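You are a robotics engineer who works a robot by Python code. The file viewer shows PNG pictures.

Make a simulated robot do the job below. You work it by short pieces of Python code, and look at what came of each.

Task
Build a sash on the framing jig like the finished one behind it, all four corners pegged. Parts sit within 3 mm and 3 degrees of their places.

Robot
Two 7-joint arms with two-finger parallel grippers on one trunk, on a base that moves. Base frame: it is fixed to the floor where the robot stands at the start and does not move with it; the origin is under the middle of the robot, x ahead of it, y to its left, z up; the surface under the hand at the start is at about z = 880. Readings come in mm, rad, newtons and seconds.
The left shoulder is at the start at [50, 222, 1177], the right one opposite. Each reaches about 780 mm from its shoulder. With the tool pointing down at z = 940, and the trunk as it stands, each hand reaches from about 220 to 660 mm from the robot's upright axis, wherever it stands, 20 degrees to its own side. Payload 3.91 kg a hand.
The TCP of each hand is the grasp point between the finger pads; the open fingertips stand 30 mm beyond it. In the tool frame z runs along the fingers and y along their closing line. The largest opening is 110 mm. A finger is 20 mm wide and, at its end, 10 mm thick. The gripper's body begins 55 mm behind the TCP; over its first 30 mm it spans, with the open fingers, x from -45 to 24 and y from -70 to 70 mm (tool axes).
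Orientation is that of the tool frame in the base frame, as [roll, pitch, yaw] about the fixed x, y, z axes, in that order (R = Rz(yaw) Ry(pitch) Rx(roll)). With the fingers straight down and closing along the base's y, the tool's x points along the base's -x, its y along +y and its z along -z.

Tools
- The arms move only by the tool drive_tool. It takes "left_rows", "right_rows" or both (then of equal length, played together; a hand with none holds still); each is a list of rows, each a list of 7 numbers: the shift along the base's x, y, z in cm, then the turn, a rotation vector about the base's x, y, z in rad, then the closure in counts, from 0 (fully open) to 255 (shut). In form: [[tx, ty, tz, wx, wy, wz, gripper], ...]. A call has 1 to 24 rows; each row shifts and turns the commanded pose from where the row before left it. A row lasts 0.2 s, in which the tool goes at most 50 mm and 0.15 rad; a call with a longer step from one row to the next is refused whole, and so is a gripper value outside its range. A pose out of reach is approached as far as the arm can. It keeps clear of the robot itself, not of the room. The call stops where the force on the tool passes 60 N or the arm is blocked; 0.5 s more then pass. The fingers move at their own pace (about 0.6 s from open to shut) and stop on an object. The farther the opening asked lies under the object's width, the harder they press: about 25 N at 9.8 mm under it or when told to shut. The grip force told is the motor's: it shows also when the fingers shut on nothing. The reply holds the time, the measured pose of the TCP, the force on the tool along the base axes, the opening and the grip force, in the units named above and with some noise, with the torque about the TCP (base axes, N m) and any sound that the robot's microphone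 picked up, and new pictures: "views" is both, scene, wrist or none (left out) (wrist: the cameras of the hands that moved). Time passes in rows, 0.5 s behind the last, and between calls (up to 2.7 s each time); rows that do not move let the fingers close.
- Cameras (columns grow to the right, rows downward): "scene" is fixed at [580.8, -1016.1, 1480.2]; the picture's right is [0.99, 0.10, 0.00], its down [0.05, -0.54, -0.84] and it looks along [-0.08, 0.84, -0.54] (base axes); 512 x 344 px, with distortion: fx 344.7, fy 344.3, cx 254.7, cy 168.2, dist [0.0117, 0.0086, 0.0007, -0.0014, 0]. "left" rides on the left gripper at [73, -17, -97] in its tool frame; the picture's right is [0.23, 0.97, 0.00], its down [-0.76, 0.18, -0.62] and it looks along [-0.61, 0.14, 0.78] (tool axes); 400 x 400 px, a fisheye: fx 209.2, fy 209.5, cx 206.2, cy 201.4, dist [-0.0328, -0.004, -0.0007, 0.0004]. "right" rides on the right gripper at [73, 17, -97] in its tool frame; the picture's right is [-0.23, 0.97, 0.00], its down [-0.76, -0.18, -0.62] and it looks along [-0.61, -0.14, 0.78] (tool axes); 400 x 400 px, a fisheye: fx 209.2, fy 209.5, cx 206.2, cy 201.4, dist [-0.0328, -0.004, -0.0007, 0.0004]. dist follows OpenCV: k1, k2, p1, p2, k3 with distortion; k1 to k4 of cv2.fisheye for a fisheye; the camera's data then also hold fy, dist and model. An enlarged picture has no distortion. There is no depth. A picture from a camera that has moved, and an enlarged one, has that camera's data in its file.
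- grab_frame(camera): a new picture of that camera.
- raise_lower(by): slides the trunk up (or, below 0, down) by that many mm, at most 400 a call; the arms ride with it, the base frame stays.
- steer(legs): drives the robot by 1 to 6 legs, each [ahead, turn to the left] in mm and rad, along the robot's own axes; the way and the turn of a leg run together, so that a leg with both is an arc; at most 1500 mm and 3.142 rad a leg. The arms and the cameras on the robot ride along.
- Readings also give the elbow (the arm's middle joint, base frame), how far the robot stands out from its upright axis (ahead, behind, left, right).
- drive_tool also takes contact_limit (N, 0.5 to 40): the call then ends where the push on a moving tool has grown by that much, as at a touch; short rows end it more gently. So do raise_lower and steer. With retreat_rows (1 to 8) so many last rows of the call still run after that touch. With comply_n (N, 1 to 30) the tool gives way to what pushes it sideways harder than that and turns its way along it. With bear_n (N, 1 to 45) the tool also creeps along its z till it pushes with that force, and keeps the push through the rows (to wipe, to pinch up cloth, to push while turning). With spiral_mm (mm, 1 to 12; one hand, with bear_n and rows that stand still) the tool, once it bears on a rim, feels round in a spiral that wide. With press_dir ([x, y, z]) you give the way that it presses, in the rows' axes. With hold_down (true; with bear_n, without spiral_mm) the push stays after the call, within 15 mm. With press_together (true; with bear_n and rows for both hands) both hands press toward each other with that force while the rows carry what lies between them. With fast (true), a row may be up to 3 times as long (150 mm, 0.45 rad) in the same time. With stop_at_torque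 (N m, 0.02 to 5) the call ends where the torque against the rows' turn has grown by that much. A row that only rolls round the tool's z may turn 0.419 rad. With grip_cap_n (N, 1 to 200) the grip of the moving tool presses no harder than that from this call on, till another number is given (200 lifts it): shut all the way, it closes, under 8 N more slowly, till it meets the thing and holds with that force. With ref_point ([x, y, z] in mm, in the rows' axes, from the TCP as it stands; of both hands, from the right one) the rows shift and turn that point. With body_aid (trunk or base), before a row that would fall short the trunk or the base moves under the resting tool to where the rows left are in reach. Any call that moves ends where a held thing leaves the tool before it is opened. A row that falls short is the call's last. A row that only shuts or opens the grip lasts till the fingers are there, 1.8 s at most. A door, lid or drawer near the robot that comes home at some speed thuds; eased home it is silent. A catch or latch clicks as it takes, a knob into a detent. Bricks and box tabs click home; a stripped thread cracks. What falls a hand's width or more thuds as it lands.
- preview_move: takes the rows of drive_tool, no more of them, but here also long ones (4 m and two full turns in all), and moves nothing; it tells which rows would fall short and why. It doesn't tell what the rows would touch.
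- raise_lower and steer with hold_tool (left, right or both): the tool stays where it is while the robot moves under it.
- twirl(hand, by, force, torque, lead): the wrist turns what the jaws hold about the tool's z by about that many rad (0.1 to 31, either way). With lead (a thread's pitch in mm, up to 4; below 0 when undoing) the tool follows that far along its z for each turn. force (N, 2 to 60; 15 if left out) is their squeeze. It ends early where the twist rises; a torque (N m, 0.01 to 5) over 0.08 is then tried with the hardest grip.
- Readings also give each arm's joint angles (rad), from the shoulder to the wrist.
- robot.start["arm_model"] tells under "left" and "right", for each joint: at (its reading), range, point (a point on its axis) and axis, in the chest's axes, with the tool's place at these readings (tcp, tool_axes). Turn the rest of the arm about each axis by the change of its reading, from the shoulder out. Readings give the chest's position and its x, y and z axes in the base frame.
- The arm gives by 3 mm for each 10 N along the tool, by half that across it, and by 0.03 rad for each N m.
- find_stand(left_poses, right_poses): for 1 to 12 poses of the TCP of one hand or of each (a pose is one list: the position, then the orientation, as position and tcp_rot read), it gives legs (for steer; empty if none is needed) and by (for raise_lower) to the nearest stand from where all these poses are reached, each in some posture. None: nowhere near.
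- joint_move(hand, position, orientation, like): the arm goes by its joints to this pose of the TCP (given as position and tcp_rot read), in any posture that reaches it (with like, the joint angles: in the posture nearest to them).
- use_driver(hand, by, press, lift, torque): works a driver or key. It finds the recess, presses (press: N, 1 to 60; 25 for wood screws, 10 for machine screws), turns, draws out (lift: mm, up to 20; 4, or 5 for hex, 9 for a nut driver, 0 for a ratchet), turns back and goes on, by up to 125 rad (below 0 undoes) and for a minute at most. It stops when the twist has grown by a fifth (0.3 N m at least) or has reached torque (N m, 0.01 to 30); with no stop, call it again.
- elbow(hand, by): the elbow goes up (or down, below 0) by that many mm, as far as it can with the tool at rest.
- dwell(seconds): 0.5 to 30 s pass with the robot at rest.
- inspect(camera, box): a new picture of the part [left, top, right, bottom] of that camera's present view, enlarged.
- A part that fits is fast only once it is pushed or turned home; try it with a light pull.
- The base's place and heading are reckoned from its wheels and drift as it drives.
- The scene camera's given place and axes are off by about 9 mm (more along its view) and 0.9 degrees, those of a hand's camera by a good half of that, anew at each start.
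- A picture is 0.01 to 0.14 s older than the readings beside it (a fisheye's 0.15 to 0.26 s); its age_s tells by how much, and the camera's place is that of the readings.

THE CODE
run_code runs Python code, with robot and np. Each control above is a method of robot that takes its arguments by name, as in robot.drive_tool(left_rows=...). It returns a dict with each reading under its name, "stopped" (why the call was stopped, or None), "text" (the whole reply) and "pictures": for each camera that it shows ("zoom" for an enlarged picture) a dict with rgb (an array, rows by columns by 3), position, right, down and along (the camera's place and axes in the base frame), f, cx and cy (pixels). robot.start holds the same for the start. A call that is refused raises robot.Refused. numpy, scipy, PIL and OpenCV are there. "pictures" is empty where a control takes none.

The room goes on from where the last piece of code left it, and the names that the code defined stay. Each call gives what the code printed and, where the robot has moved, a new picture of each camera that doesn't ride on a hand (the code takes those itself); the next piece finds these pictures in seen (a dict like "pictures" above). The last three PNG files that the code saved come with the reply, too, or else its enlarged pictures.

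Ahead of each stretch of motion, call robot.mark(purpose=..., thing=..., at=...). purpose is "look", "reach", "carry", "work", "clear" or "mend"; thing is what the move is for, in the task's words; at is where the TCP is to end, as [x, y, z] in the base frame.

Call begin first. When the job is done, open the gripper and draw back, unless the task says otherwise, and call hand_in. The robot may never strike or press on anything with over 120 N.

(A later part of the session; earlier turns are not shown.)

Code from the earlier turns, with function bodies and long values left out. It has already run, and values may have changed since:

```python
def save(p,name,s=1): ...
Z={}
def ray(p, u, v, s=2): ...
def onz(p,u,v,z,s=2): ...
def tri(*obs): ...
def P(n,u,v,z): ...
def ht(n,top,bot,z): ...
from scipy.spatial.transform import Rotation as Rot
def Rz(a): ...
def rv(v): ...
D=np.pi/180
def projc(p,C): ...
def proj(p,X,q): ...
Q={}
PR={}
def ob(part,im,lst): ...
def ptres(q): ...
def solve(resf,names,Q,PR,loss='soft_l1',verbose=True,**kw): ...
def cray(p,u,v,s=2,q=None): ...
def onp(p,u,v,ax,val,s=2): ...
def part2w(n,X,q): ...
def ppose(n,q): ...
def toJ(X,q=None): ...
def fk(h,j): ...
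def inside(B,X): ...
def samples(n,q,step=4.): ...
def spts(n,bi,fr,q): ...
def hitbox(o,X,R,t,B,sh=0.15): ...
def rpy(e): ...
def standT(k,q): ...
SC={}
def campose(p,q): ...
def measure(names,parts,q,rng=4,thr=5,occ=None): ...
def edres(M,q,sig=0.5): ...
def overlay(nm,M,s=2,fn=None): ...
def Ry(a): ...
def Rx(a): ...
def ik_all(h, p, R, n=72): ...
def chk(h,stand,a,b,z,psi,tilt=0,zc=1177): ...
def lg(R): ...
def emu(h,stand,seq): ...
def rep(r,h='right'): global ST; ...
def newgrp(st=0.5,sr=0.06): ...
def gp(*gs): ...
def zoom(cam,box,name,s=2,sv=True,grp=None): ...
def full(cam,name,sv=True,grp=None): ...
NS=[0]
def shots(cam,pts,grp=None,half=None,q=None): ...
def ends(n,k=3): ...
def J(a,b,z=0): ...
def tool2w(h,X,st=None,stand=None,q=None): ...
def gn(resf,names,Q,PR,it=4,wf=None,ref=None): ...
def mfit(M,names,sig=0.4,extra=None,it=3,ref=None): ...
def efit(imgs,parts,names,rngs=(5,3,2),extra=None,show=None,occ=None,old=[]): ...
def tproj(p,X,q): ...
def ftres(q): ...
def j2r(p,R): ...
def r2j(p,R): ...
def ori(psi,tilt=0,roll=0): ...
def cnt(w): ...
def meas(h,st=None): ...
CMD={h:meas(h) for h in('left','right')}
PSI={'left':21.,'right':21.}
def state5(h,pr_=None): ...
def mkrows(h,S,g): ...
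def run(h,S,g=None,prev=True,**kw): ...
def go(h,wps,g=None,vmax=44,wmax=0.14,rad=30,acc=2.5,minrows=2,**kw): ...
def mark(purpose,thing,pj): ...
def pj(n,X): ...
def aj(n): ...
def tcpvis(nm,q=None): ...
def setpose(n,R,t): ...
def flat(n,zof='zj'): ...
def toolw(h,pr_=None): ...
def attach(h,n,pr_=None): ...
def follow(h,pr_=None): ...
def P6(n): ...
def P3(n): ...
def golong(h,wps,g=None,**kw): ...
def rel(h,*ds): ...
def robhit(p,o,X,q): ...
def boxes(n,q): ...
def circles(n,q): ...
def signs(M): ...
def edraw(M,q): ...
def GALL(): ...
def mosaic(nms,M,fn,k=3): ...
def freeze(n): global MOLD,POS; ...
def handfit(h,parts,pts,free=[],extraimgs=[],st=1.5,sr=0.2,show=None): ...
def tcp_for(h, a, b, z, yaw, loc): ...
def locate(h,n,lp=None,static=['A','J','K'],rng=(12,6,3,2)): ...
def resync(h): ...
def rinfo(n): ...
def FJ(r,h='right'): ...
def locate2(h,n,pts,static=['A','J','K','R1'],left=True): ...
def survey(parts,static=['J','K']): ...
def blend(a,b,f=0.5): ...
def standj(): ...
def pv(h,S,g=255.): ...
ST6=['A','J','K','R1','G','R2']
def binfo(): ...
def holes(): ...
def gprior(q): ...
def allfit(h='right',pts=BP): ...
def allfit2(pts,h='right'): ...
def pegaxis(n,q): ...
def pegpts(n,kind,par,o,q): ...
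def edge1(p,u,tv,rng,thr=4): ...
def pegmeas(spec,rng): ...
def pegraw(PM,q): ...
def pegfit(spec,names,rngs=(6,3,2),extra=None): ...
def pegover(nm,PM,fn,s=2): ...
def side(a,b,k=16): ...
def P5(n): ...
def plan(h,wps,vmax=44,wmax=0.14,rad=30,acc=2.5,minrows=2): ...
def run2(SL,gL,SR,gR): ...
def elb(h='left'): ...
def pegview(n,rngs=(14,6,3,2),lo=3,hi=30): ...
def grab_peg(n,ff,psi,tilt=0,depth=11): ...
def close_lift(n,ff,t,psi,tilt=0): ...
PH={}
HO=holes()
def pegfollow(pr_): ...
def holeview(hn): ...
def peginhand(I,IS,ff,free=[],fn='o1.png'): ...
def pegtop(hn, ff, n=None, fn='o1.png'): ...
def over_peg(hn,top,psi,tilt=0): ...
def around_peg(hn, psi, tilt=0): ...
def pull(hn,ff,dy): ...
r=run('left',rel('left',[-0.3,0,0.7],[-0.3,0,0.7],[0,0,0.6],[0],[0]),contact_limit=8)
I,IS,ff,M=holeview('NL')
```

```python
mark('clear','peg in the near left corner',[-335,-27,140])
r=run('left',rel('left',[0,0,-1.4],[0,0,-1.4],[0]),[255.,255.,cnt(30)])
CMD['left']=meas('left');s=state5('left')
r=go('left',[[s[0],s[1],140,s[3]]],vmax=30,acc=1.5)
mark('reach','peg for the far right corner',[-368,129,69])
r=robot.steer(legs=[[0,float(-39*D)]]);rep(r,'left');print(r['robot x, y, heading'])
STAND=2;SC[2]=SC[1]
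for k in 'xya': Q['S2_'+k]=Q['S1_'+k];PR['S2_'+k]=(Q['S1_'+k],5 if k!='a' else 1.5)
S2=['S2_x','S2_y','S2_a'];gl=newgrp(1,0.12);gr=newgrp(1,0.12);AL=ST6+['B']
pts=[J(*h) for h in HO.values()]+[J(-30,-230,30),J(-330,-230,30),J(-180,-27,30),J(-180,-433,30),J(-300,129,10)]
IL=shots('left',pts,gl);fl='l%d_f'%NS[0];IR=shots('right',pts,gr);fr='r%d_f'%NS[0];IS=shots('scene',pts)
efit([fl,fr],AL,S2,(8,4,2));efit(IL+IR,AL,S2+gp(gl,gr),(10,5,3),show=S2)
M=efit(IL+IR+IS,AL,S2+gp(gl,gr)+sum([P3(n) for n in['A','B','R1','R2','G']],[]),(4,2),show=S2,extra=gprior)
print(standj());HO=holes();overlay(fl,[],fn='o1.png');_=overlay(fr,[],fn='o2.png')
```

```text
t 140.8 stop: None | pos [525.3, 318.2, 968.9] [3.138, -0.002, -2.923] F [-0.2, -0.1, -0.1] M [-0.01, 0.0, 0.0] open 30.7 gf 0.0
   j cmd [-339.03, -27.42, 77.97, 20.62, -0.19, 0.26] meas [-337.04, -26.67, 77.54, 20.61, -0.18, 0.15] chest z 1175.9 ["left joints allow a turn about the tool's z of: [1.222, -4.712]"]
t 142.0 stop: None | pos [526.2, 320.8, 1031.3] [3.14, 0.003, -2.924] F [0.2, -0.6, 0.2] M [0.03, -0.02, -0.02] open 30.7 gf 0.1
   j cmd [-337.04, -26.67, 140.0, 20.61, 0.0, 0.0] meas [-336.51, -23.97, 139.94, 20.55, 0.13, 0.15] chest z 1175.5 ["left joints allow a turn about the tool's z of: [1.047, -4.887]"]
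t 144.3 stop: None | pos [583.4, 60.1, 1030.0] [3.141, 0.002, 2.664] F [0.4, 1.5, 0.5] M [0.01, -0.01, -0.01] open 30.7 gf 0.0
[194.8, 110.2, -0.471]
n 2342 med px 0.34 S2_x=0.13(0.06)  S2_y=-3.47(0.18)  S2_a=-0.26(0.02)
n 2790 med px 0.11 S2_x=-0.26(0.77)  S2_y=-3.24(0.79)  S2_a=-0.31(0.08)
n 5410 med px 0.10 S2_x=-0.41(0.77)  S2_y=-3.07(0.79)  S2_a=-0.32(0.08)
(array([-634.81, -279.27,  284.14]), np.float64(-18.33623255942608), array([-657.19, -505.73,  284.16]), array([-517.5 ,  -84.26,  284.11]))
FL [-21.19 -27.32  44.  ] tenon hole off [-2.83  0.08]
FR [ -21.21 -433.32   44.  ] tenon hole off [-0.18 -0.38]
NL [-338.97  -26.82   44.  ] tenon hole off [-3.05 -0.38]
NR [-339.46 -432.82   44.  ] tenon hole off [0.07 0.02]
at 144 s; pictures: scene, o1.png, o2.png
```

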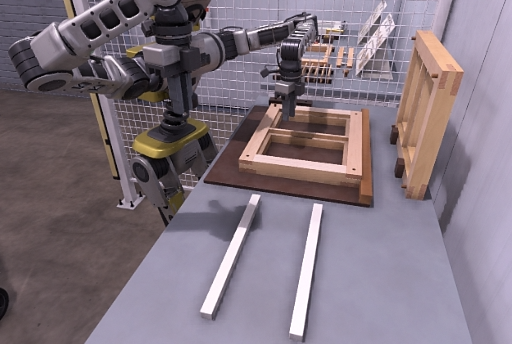

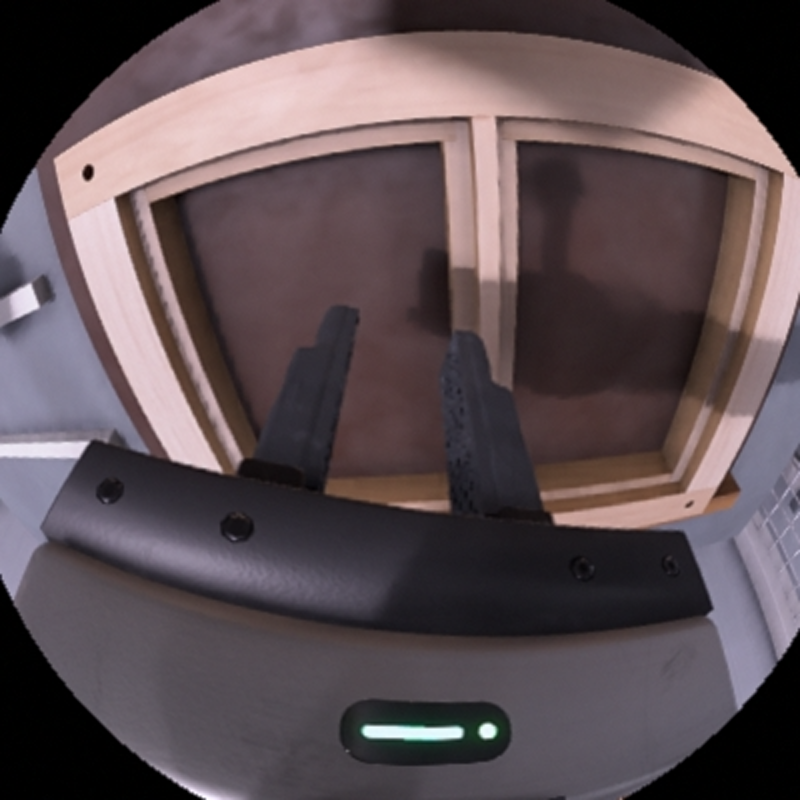

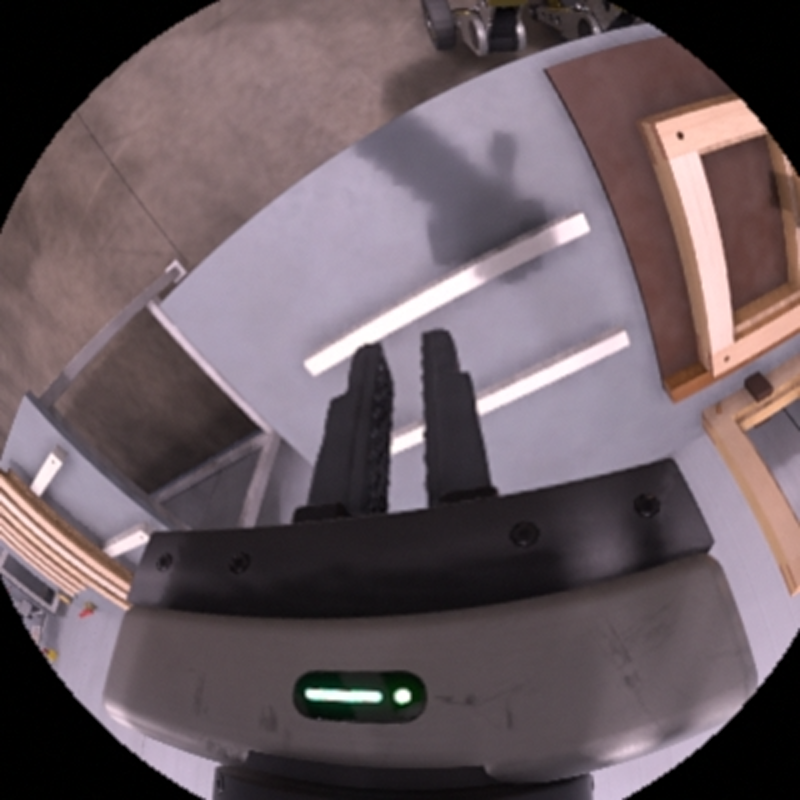

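```python
def gprior(q):
    f=lambda n,X:toJ(part2w(n,X,q),q)[0]
    return np.array([f('G',[0,0,0])-(f('A',[0,0,0])+f('B',[0,0,0]))/2,f('R1',[0,27,0])-(f('A',[203,0,0])+f('B',[-203,0,0]))/2,f('R2',[0,27,0])-(f('A',[-203,0,0])+f('B',[203,0,0]))/2])/0.1
FRM=sum([P3(n) for n in['A','B','R1','R2','G']],[])
M=efit(IL+IR+IS,AL,S2+gp(gl,gr)+FRM,(4,2),show=S2,extra=gprior);HO=holes()
def o5(psi,t):
    ro,ti,ps=Rot.from_matrix(Rz(psi*D)@Ry(-t*D)).as_euler('XYZ')/D;return [ps,-ti,ro]
PSI['left']=-18;CMD['left']=tcpvis(fl);PSI['right']=-18;CMD['right']=tcpvis(fr)
def to_peg(n,o,via,depth=13):
    g=toJ(pegaxis(n,Q)[0]);t=g-[0,0,depth]-30*ori(*o)[:,2]
    S=plan('left',via+[[t[0],t[1],t[2]+58,*o],[t[0],t[1],t[2]+26,*o]],rad=30,acc=3,vmax=42)
    r=run('left',np.r_[S,[S[-1]]*2],cnt(28));print('elbow',elb());return t
def down_on(ff,t,o):
    CMD['left']=blend(CMD['left'],tcpvis(ff),0.7)
    S=plan('left',[[t[0],t[1],t[2]+16,*o],[*t,*o]],vmax=12,acc=1.5,rad=3);return run('left',np.r_[S,[S[-1]]*1],contact_limit=8)
o=o5(22,14);t=to_peg('P2',o,[[-235,20,135,*o5(12,10)]])
ff=pegview('P2')
```

```text
n 5405 med px 0.10 S2_x=-0.41(0.77)  S2_y=-3.09(0.79)  S2_a=-0.32(0.08)
FL [-21.18 -27.32  44.  ] tenon hole off [0.11 0.08]
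FR [ -21.22 -433.32   44.  ] tenon hole off [-0.14 -0.38]
NL [-338.97  -26.82   44.  ] tenon hole off [-0.11 -0.38]
NR [-339.46 -432.82   44.  ] tenon hole off [0.1  0.02]
t 147.8 stop: None | pos [602.8, 459.4, 983.8] [3.14, 0.247, -2.914] F [1.6, -0.4, 0.7] M [0.02, 0.0, 0.0] open 27.9 gf 0.1
   j cmd [-285.28, 126.36, 91.85, 22.61, 12.96, 5.34] meas [-284.89, 126.93, 92.44, 22.32, 13.1, 5.41] chest z 1175.5 ["left joints allow a turn about the tool's z of: [0.524, -5.585]"]
elbow [-598.67  198.17  227.94]
n 627 med px 0.12 
n 726 med px 0.17 
peg n 109 med 0.34 P2_x=610.84(0.13)  P2_y=455.02(0.07)  P2_z=941.21(0.16)  P2_r=-0.93(0.47)  P2_p=-0.43(0.23)
vis [-285.99  127.17   92.12   22.49   12.97    5.49] peg [-278.64  128.93   49.84]
at 148 s; pictures: scene, o1.png, o2.png
```

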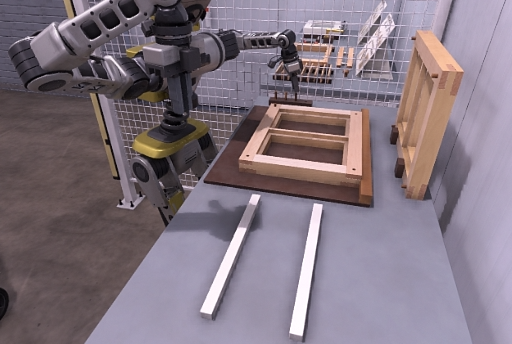

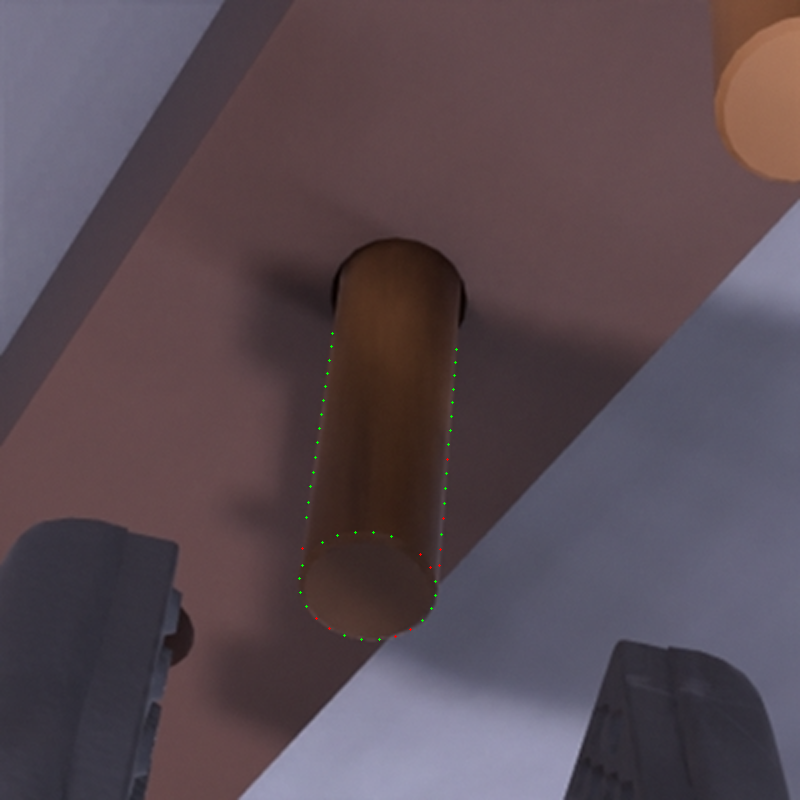

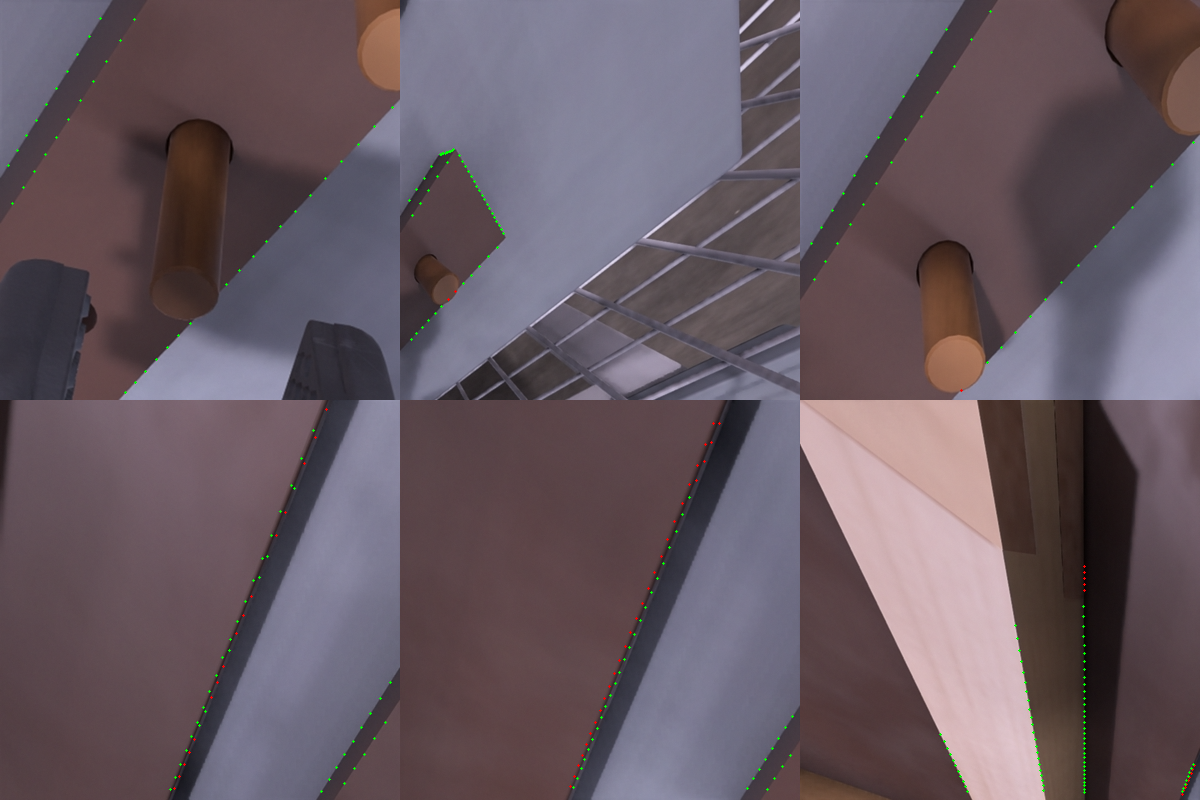

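```python
def take_peg(n,ff,t,o):
    r=down_on(ff,t,o);assert r['stopped'] is None
    ff=pegview(n);CMD['left']=tcpvis(ff);e=np.r_[t,o];s=state5('left');assert np.abs(e-s).max()<3;e=s+0.6*(e-s)
    r=run('left',[e,e],[cnt(18),255.]);assert 7<r['left_opening']<11.5
    tp,ax=pegaxis(n,Q);Rt,tt=toolw('left');PH['t']=Rt.T@(tp-tt);PH['t'][1]=0;PH['ax']=Rt.T@np.array([0,0,1.]);PH['n']=n
def tcp_peg(hn,tip,o): return np.r_[np.array([HO[hn][0],HO[hn][1],tip])-ori(*o)@(PH['t']-57*PH['ax']),o]
def carry_peg(hn,o,via=[]):
    s=state5('left');e=tcp_peg(hn,56,o)
    S0=rel('left',[0,0,4],[0,0,9],[0,0,13]);c0=CMD['left'];CMD['left']=j2r(S0[-1][:3],ori(*S0[-1][3:]))
    S=plan('left',[[s[0],s[1],s[2]+84,*s[3:]]]+via+[e+[0,0,20,0,0,0],e],rad=25,acc=2.5,vmax=44);CMD['left']=c0
    S=np.r_[S0,S,[S[-1]]*2];print(len(S))
    if len(S)>24: r=run('left',S[:len(S)-24+2]);assert r['stopped'] is None;S=S[len(S)-24+2:]
    return run('left',S)
take_peg('P2',ff,t,o)
o=o5(-25,14);mark('carry','peg to the far right corner',tcp_peg('FR',5,o))
r=carry_peg('FR',o);print(r['left_joint angles'])
I,IS,ff,M=holeview('FR');PM=peginhand(I,IS,ff);pegover(IS[0],PM,'o2.png');print(HO['FR']);mosaic(I[:6],M,'o3.png')
```

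```text
t 149.3 stop: None | pos [602.1, 457.7, 956.6] [-3.136, 0.246, -2.905] F [-0.3, -0.2, 0.1] M [-0.01, -0.02, -0.03] open 27.9 gf 0.0
   j cmd [-285.28, 126.36, 65.85, 22.61, 12.96, 5.34] meas [-285.33, 125.14, 65.24, 22.75, 13.15, 5.12] chest z 1175.8 ["left joints allow a turn about the tool's z of: [0.698, -5.585]"]
n 449 med px 0.11 
n 583 med px 0.23 
peg n 107 med 0.23 P2_x=610.93(0.14)  P2_y=455.09(0.07)  P2_z=941.03(0.13)  P2_r=-0.81(0.41)  P2_p=-0.54(0.22)
vis [-286.59  124.92   65.94   23.02   13.04    5.18] peg [-278.56  129.01   49.67]
t 150.0 stop: None | pos [602.7, 458.4, 956.9] [3.139, 0.246, -2.915] F [-0.1, 0.0, 0.1] M [0.0, 0.02, -0.01] open 8.2 gf 24.8
   j cmd [-285.81, 125.79, 65.89, 22.77, 12.99, 5.28] meas [-284.84, 125.93, 65.54, 22.27, 13.03, 5.43] chest z 1175.8 ["left joints allow a turn about the tool's z of: [0.698, -5.585]"]
26
t 151.2 stop: None | pos [604.7, 458.2, 996.5] [3.139, 0.246, -2.915] F [0.4, 0.1, 0.0] M [0.0, 0.0, 0.0] open 8.2 gf 25.0
   j cmd [-285.81, 125.79, 105.85, 22.77, 12.99, 5.28] meas [-282.83, 126.03, 105.14, 22.27, 13.03, 5.43] chest z 1175.3 ["left joints allow a turn about the tool's z of: [0.524, -5.411]"]
t 155.8 stop: None | pos [773.1, -128.3, 1021.4] [3.138, 0.239, 2.549] F [0.9, 0.2, -0.3] M [-0.03, -0.04, -0.03] open 8.2 gf 24.6
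   j cmd [-28.45, -430.07, 129.21, -25.67, 12.67, -6.02] meas [-28.19, -428.49, 130.04, -25.91, 12.45, -5.76] chest z 1175.5 ["left joints allow a turn about the tool's z of: [0.349, -5.585]"]
[1.641, 0.089, -1.6, 0.805, -1.642, 1.405, -2.536]
n 522 med px 0.11 
n 525 med px 0.13 
vis [ -27.01 -426.71  130.08  -25.7    12.41   -5.65]
peg n 60 med 0.22 P2_x=779.65(0.17)  P2_y=-137.73(0.14)  P2_z=1005.78(0.15)  P2_r=0.78(0.24)  P2_p=-0.87(0.22)
in hand [-4.39 -0.1  17.17] [-25.46  -0.1  -96.7 ] top [ -19.5  -430.26  114.42] tip [ -20.4  -429.53   57.43]
[ -21.22 -433.32   44.  ]
at 156 s; pictures: scene, o1.png, o2.png, o3.png
```

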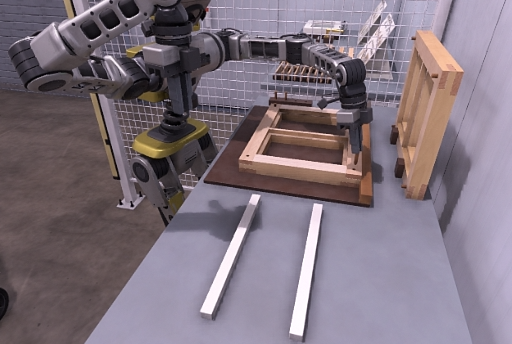

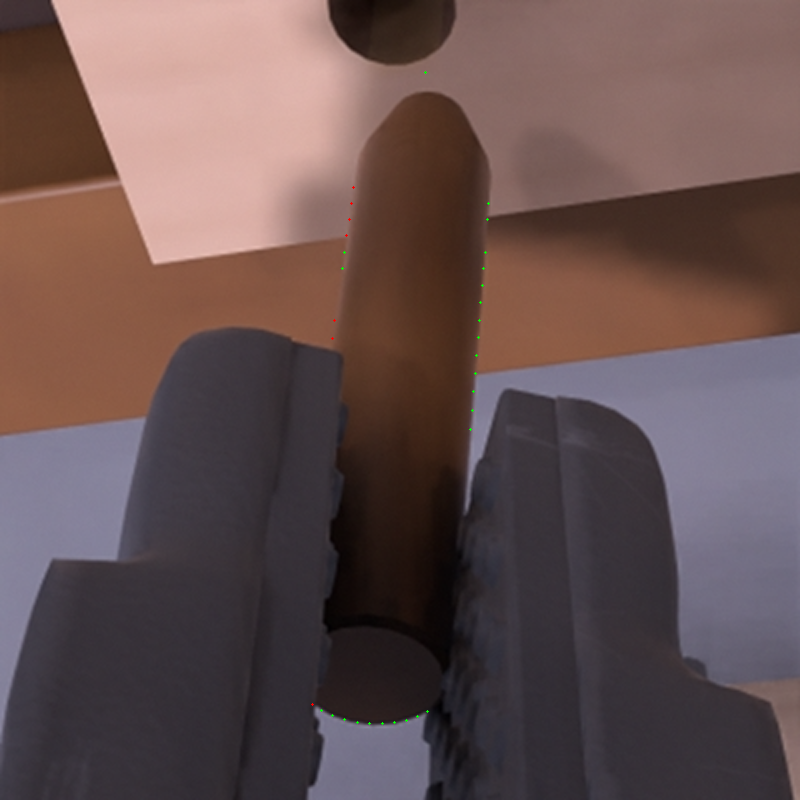

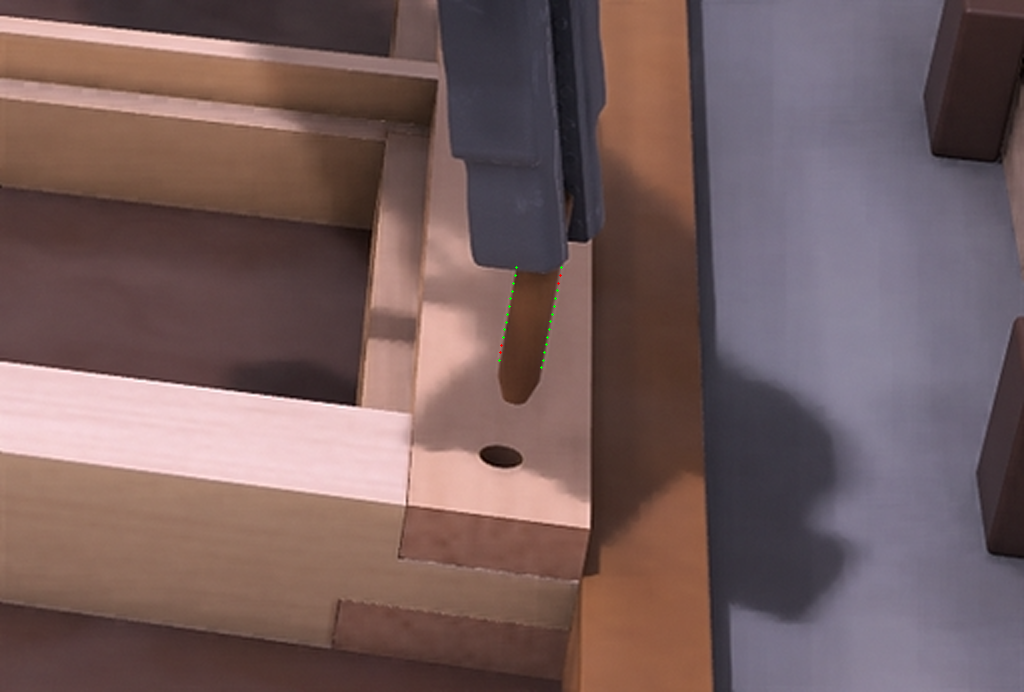

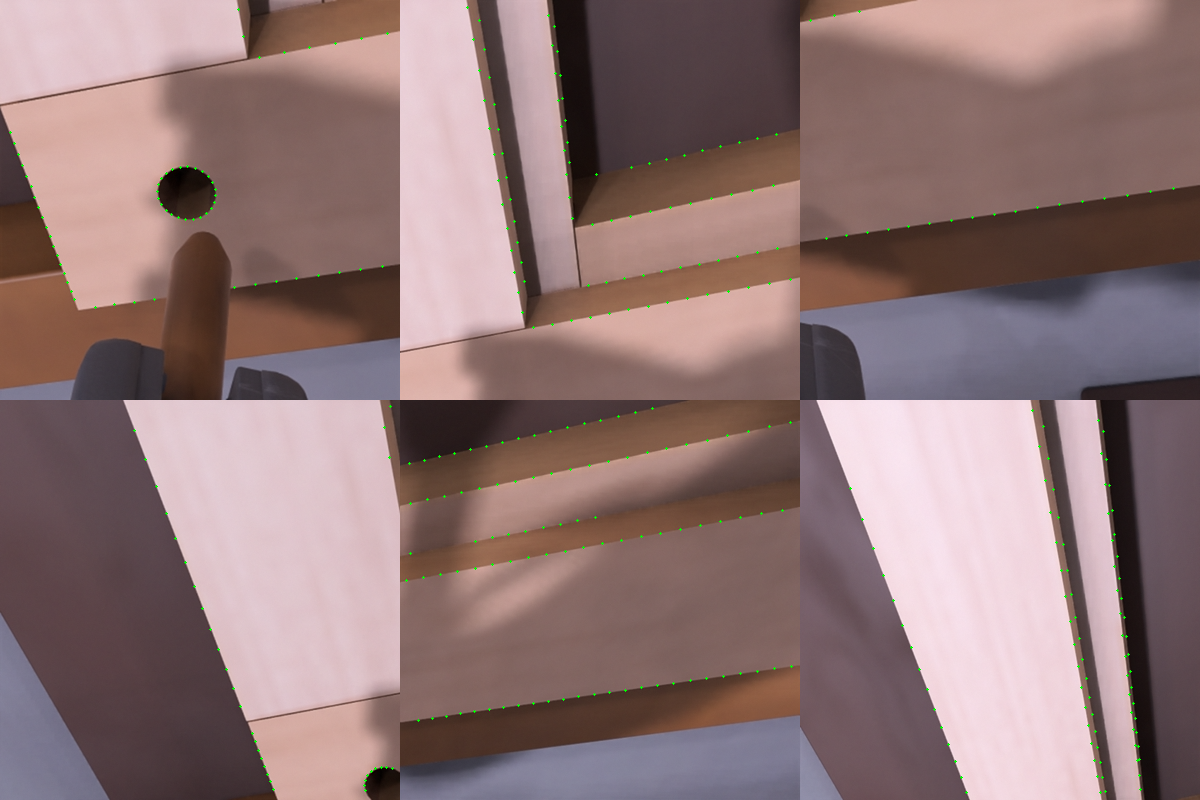

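```python
Q['pl']=56.3;Q['pbr']=2.4
def aim(hn,ff,tipz):
    CMD['left']=tcpvis(ff);pegfollow(CMD['left']);t,ax=pegaxis(PH['n'],Q);tip=toJ(t-56.3*ax);mid=toJ(t-44*ax)
    d=np.r_[(HO[hn]-mid)[:2],tipz-tip[2]];print('move',d);return d
d=aim('FR',ff,47.5)
r=run('left',rel('left',d*[.3,.3,.15],d*[.45,.45,.35],d*[.25,.25,.35],d*[0,0,.15],[0]),contact_limit=6)
I,IS,ff,M=holeview('FR');PM=peginhand(I,IS,ff);pegover(IS[0],PM,'o2.png');d=aim('FR',ff,39)
```

```text
move [ -1.03  -3.63 -10.63]
t 157.0 stop: None | pos [770.9, -133.0, 1008.9] [3.138, 0.239, 2.549] F [0.1, 0.1, 0.0] M [0.01, 0.03, -0.01] open 8.2 gf 24.9
   j cmd [-28.04, -430.33, 119.44, -25.7, 12.41, -5.65] meas [-29.65, -433.47, 117.54, -25.91, 12.45, -5.76] chest z 1175.5 ["left joints allow a turn about the tool's z of: [0.349, -5.585]"]
n 497 med px 0.10 
n 350 med px 0.11 
vis [ -27.98 -431.99  118.63  -25.71   12.39   -5.62]
peg n 73 med 0.26 P2_x=778.03(0.14)  P2_y=-142.81(0.12)  P2_z=994.19(0.12)  P2_r=0.48(0.14)  P2_p=-0.62(0.18)
in hand [-4.5  -0.03 17.34] [-24.75   0.01 -96.89] top [ -20.31 -435.53  102.82] tip [ -20.87 -435.     46.53]
move [-0.47  1.8  -7.53]
at 157 s; pictures: scene, o1.png, o2.png
```

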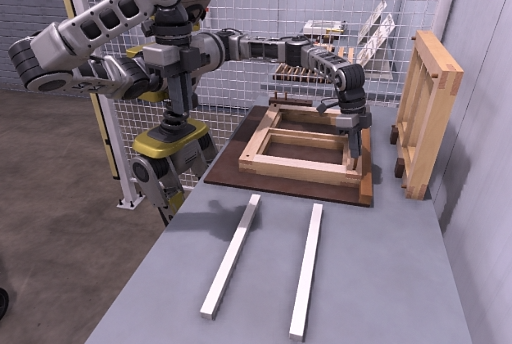

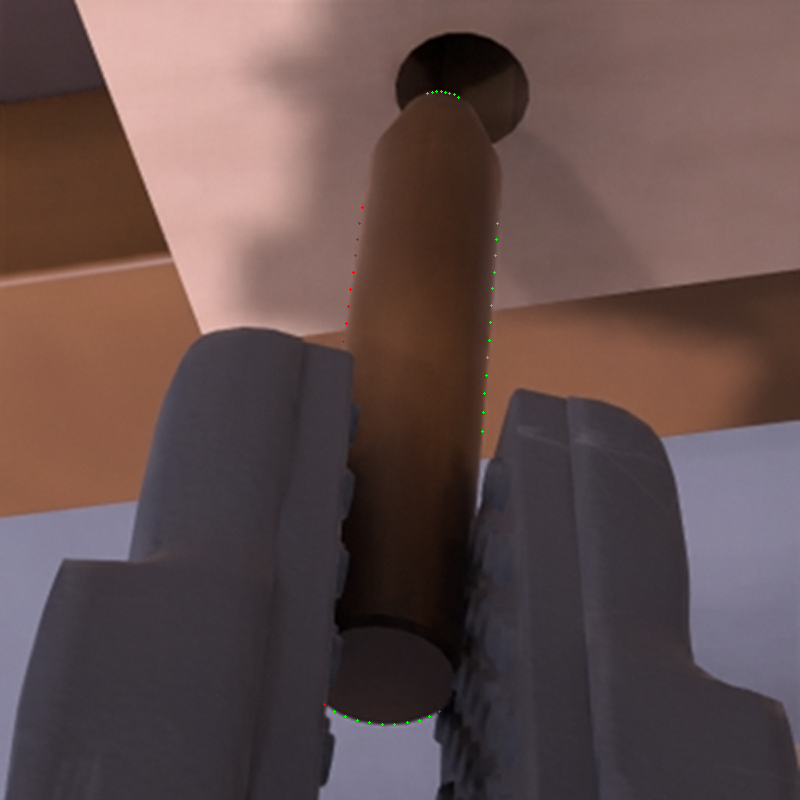

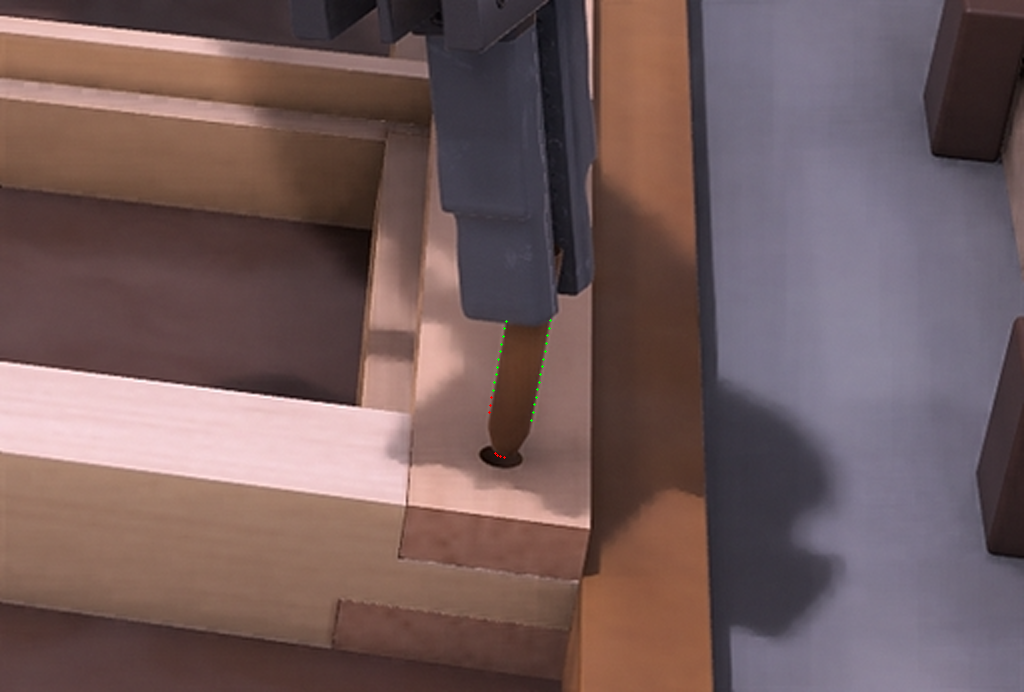

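```python
r=run('left',rel('left',[-0.2,0.6,-1],[-0.2,0.5,-2],[0,0,-2],[0,0,-1],[0]),contact_limit=6);print(FJ(r,'left'))
I,IS,ff,M=holeview('FR');d=aim('FR',ff,5.5);overlay(I[0],M,fn='o1.png');save(Z[IS[0]],'o3.png',2)
```

```text
t 158.2 stop: None | pos [770.9, -131.2, 1003.4] [3.139, 0.24, 2.549] F [0.3, 0.6, 0.0] M [0.03, -0.03, 0.0] open 8.2 gf 25.1
   j cmd [-28.38, -430.89, 112.63, -25.71, 12.39, -5.62] meas [-29.92, -431.69, 112.04, -25.93, 12.47, -5.84] chest z 1175.5 ["left joints allow a turn about the tool's z of: [0.349, -5.585]"]
[0.21 0.64 0.  ]
n 485 med px 0.11 
n 320 med px 0.11 
vis [ -29.57 -430.54  112.39  -25.78   12.42   -5.63]
move [  1.09   0.35 -34.8 ]
at 158 s; pictures: scene, o1.png, o3.png
```

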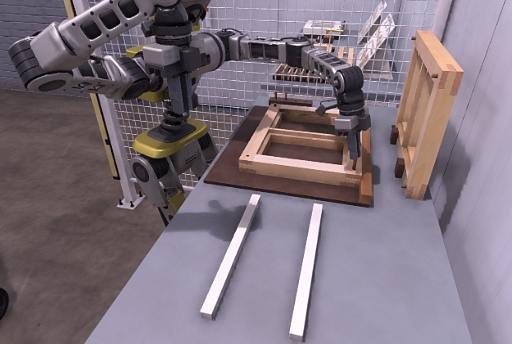

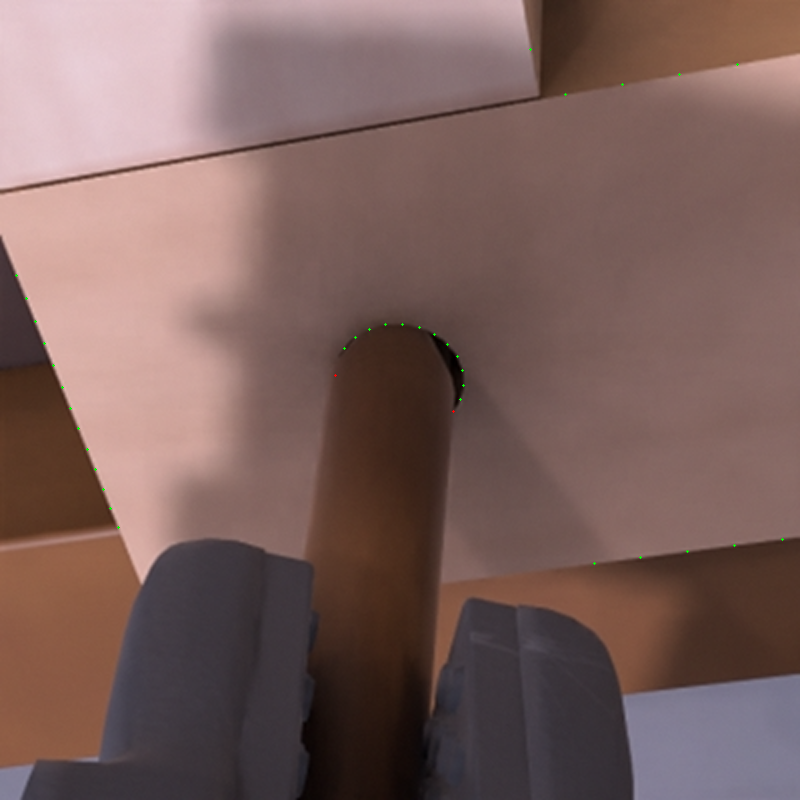

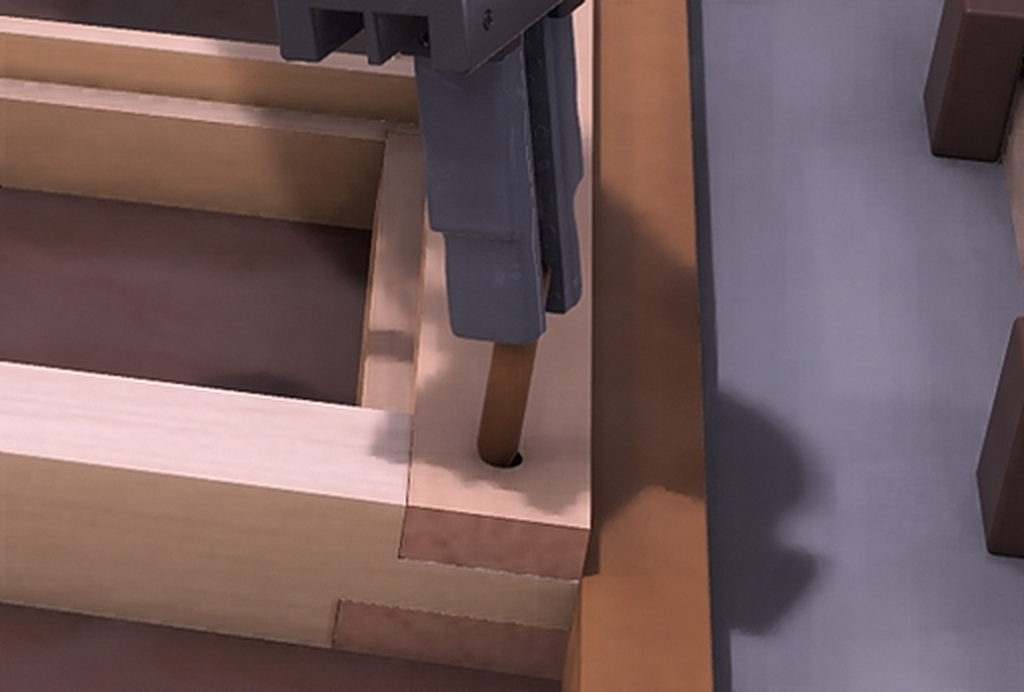

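```python
def push_in(hn,d,o):
    mark('work','peg in the %s corner'%NAME[hn],tcp_peg(hn,5,o));z=d[2]-1.5;k=(z+1.5+2.5+3+3+2+1.5)/6
    r=run('left',rel('left',[d[0]*.4,d[1]*.4,-1.5],[d[0]*.3,d[1]*.3,-2.5],[0,0,-3],*([[0,0,k]]*6),[0,0,-3],[0,0,-2],[0,0,-1.5],[0]),contact_limit=13);print(FJ(r,'left'));return r
NAME=dict(FR='far right',FL='far left',NR='near right',NL='near left')
r=push_in('FR',d+[0,0.3,0],o)
I,IS,ff,M=holeview('FR');pegtop('FR',ff);save(Z[IS[0]],'o3.png',2)
```

```text
t 161.0 stop: None | pos [772.6, -130.7, 971.3] [3.14, 0.241, 2.55] F [-2.3, 0.1, 7.3] M [-0.03, 0.08, 0.01] open 8.3 gf 24.4
   j cmd [-28.81, -430.09, 76.09, -25.78, 12.42, -5.63] meas [-28.32, -430.94, 79.94, -25.89, 12.51, -5.9] chest z 1175.7 ["left joints allow a turn about the tool's z of: [0.349, -5.585]"]
[-2.29 -0.25  7.3 ]
n 407 med px 0.09 
n 221 med px 0.08 
vis [ -27.85 -430.01   80.83  -25.8    12.41   -5.97]
peg n 14 med 0.20 P2_z=957.25(0.07)
proud by hand 21.06, by picture 21.89
at 161 s; pictures: scene, o1.png, o3.png
```

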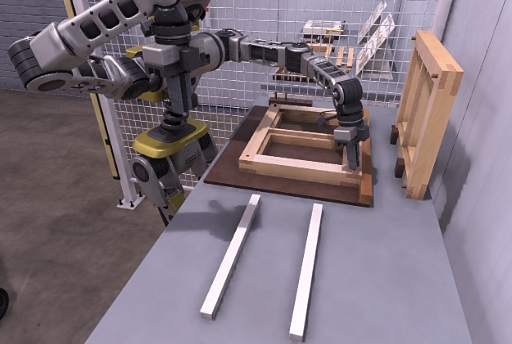

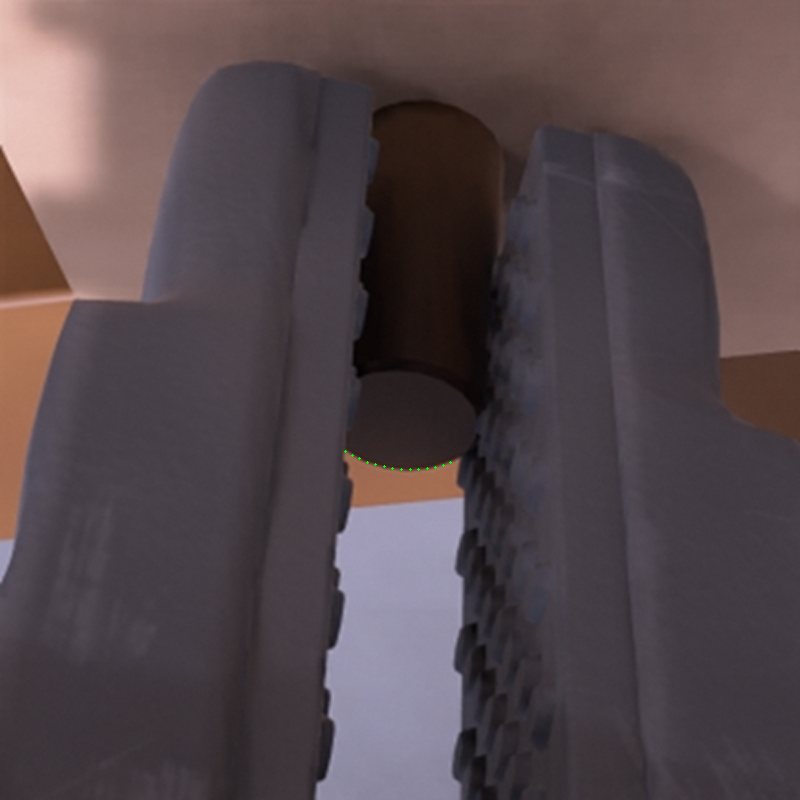

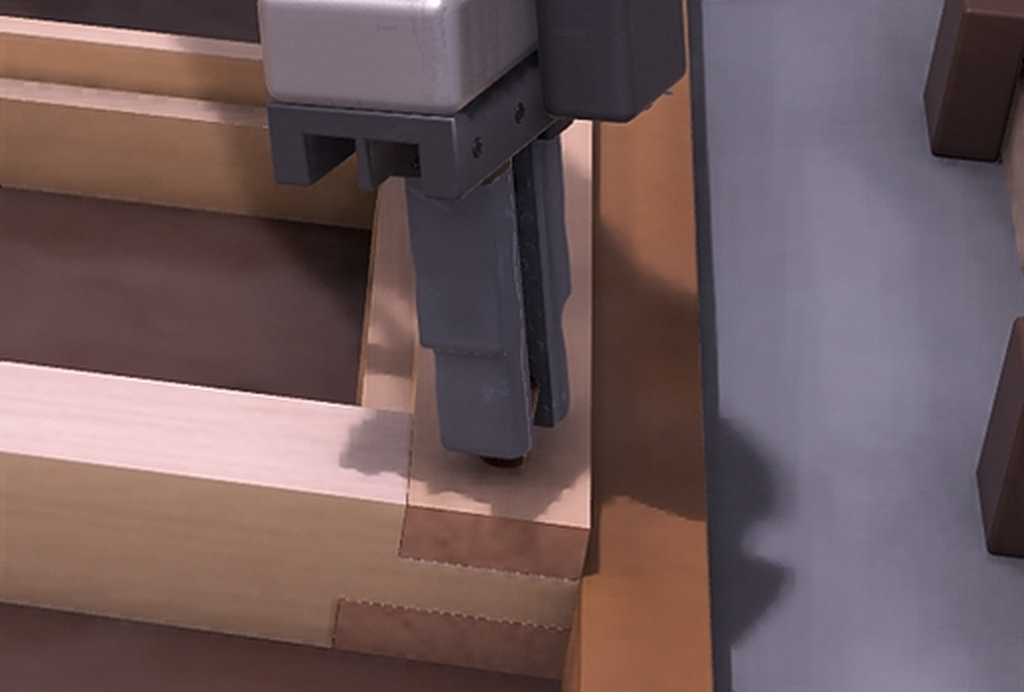

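```python
def over_peg(hn,top,o,px=0):
    h_=HO[hn];s=state5('left');e=np.r_[np.array([h_[0],h_[1],top+5])-ori(*o)@[px,0,30],o]
    S=plan('left',[e],vmax=12,acc=1,wmax=0.1);S=np.r_[[s+[0,0,1.5,0,0,0]],S,[e]]
    return run('left',S,[cnt(18)]*(len(S)-1)+[255.])
def press(hn,ff,px=0,extra=12):
    CMD['left']=tcpvis(ff);s=state5('left');tip=s[:3]+ori(*s[3:])@[px,0,30];d=HO[hn]-tip;z=56.6-extra-tip[2];k=int(np.ceil(-(z+3.5)/2.4));print('tip',tip,'stroke',z)
    assert np.abs(d[:2]).max()<3.5
    r=run('left',rel('left',[d[0]*.4,d[1]*.4,-1.5],[d[0]*.3,d[1]*.3,-2],*([[0,0,(z+3.5)/k]]*k),[0]),contact_limit=40);print(FJ(r,'left'));return r
r=over_peg('FR',66,o,7.5)
I,IS,ff,M=holeview('FR');save(Z[IS[0]],'o2.png',2);assert r['left_opening']<2
r=press('FR',ff,7.5)
I,IS,ff,M=holeview('FR');s=state5('left',tcpvis(ff));print(s[:3]+ori(*s[3:])@[9.5,0,30]);save(Z[IS[0]],'o3.png',2)
```

```text
t 162.7 stop: None | pos [779.5, -134.4, 993.2] [3.14, 0.251, 2.552] F [0.1, 0.0, 0.1] M [-0.01, -0.01, 0.0] open 0.0 gf 19.4
   j cmd [-21.2, -433.33, 101.92, -25.67, 12.67, -6.02] meas [-20.94, -433.56, 101.84, -25.83, 13.03, -6.13] chest z 1174.6 ["left joints allow a turn about the tool's z of: [0.349, -5.585]"]
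n 445 med px 0.09 
n 308 med px 0.14 
vis [ -19.29 -432.34  101.02  -25.65   12.95   -6.08]
tip [ -19.16 -432.37   70.1 ] stroke -25.49907923366876
t 165.5 stop: None | pos [778.4, -135.5, 979.5] [-3.14, 0.259, 2.554] F [-1.8, 2.3, 18.6] M [0.11, 0.08, -0.04] open 0.0 gf 19.1
   j cmd [-20.73, -433.01, 75.52, -25.65, 12.95, -6.08] meas [-21.86, -434.82, 88.14, -25.79, 13.38, -6.48] chest z 1176.0 ["left joints allow a turn about the tool's z of: [0.349, -5.585]", 'heard: snap']
[-2.13  2.   18.6 ]
n 428 med px 0.10 
n 269 med px 0.08 
vis [ -21.57 -433.9    89.33  -25.8    13.35   -6.55]
[ -22.96 -433.35   57.9 ]
at 166 s; pictures: scene, o2.png, o3.png
```

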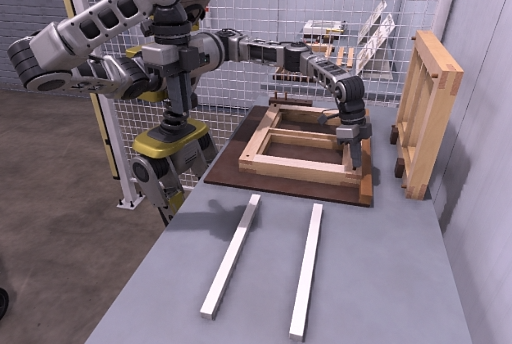

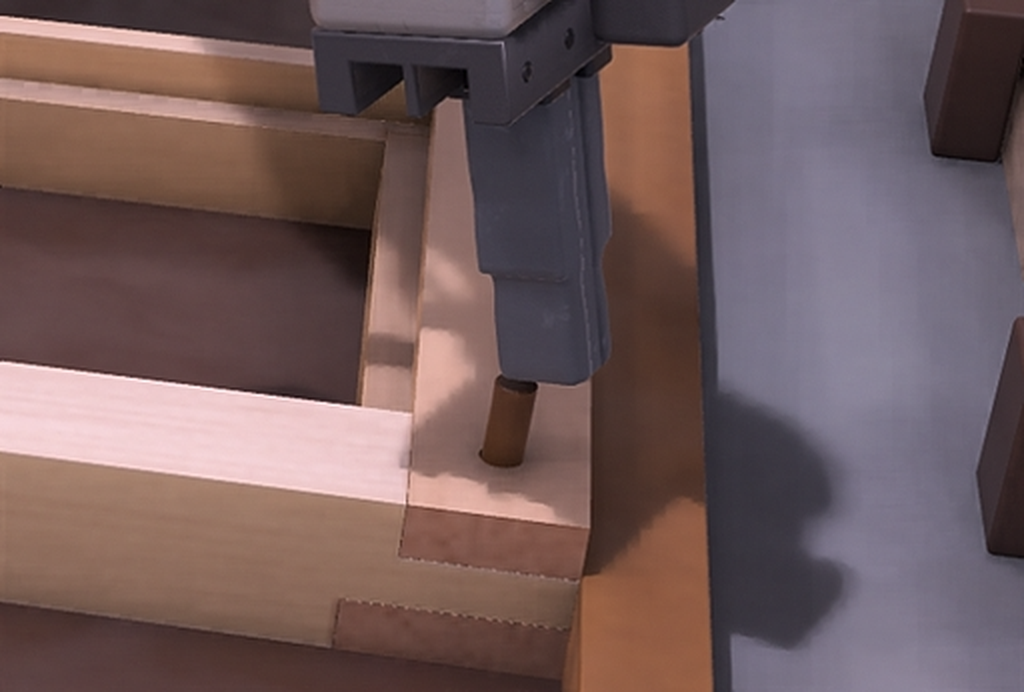

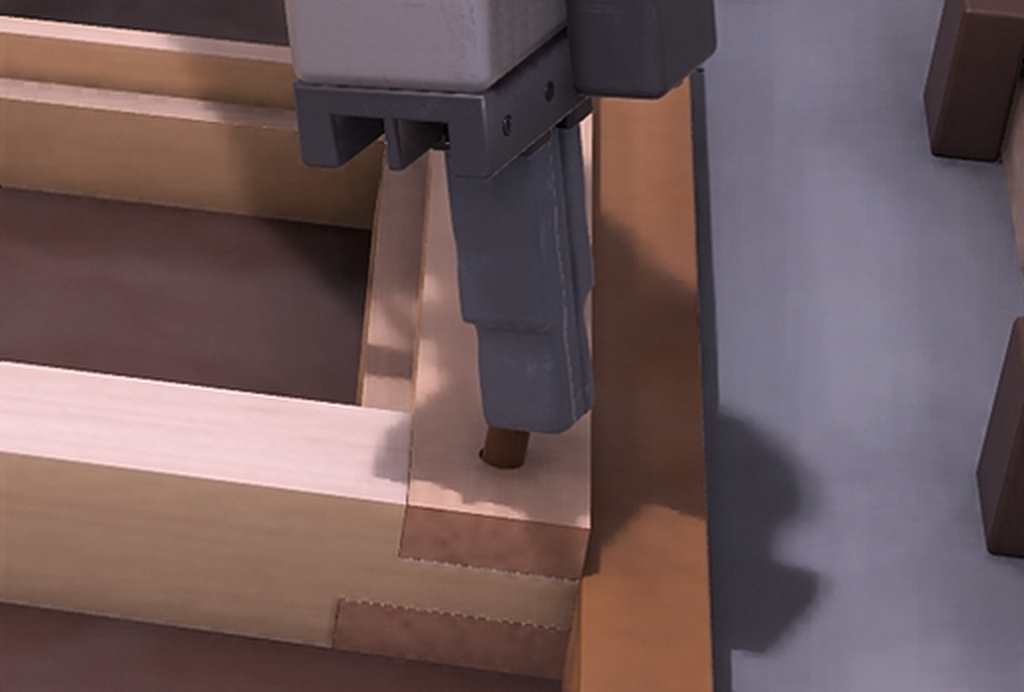

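```python
r=run('left',rel('left',[0,0,-1.5],[0,0,-2],[0,0,-1.5],[0]),contact_limit=20);print(FJ(r,'left'))
I,IS,ff,M=holeview('FR');s=state5('left',tcpvis(ff));print(s[:3]+ori(*s[3:])@[9.5,0,30])
def around_peg(hn,o,px=0):
    h_=HO[hn];R=ori(*o);sn=abs(R[2,0]);s=state5('left')
    up=np.r_[np.array([h_[0],h_[1],61])-R@[px,0,30],o];dn=np.r_[np.array([h_[0],h_[1],47+10*sn])-30*R[:,2],o]
    S=np.array([s+(up-s)*f for f in(0.3,0.7,1,1)]+[up+(dn-up)*f for f in(0.2,0.5,0.8,1,1)])
    return run('left',S,[255.]*3+[cnt(20)]*6,contact_limit=40)
r=around_peg('FR',o,7.5);print(FJ(r,'left'))
I,IS,ff,M=holeview('FR')
def pegstand(hn,ff,IS,n=None,fn='o1.png'):
    n=n or PH['n'];t=J(*HO[hn]+[0,0,12.8]);Q.update({n+'_x':t[0],n+'_y':t[1],n+'_z':t[2],n+'_r':0,n+'_p':0})
    nm=shots('left',[t],Z[ff]['grp'])[0]
    PM=pegfit([(nm,n,'top',np.linspace(np.pi-1.4,np.pi+1.4,24)),(nm,n,'side',side(2,9,6))],[n+'_x',n+'_y',n+'_z'],(12,6,3),lambda q:np.array([q[n+'_x']-t[0],q[n+'_y']-t[1]])/0.3);pegover(nm,PM,fn)
    s=state5('left',tcpvis(ff));p=toJ(pegaxis(n,Q)[0]);dy=(p-s[:3])@ori(*s[3:])[:,1];print('peg',p,'dy',dy);return dy
dy=pegstand('FR',ff,IS);save(Z[IS[0]],'o3.png',2)
```

```text
t 166.5 stop: None | pos [776.9, -134.1, 979.2] [-3.141, 0.265, 2.553] F [0.1, 1.9, 26.8] M [0.11, 0.05, -0.02] open 0.0 gf 19.8
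   j cmd [-20.73, -433.01, 70.52, -25.65, 12.95, -6.08] meas [-23.56, -433.66, 87.84, -25.88, 13.71, -6.59] chest z 1176.0 ["left joints allow a turn about the tool's z of: [0.349, -5.585]"]
[-0.19  1.89 26.8 ]
n 423 med px 0.11 
n 258 med px 0.08 
vis [ -22.06 -433.94   88.06  -25.83   13.67   -6.69]
[ -23.27 -433.45   56.62]
t 169.1 stop: None | pos [771.7, -131.6, 969.6] [-3.136, 0.247, 2.553] F [-0.3, 0.4, 1.1] M [0.02, 0.03, -0.02] open 20.0 gf 0.0
   j cmd [-27.79, -430.25, 78.53, -25.67, 12.67, -6.02] meas [-29.07, -431.97, 78.24, -25.83, 12.65, -6.4] chest z 1175.6 ["left joints allow a turn about the tool's z of: [0.349, -5.585]"]
[-0.36  0.35  1.1 ]
n 422 med px 0.10 
n 235 med px 0.08 
vis [ -28.61 -430.46   78.63  -25.72   12.55   -6.4 ]
peg n 36 med 0.21 P2_x=777.19(0.26)  P2_y=-141.17(0.14)  P2_z=947.41(0.27)
peg [ -21.39 -434.04   56.04] dy -0.03859565911845742
at 169 s; pictures: scene, o1.png, o3.png
```

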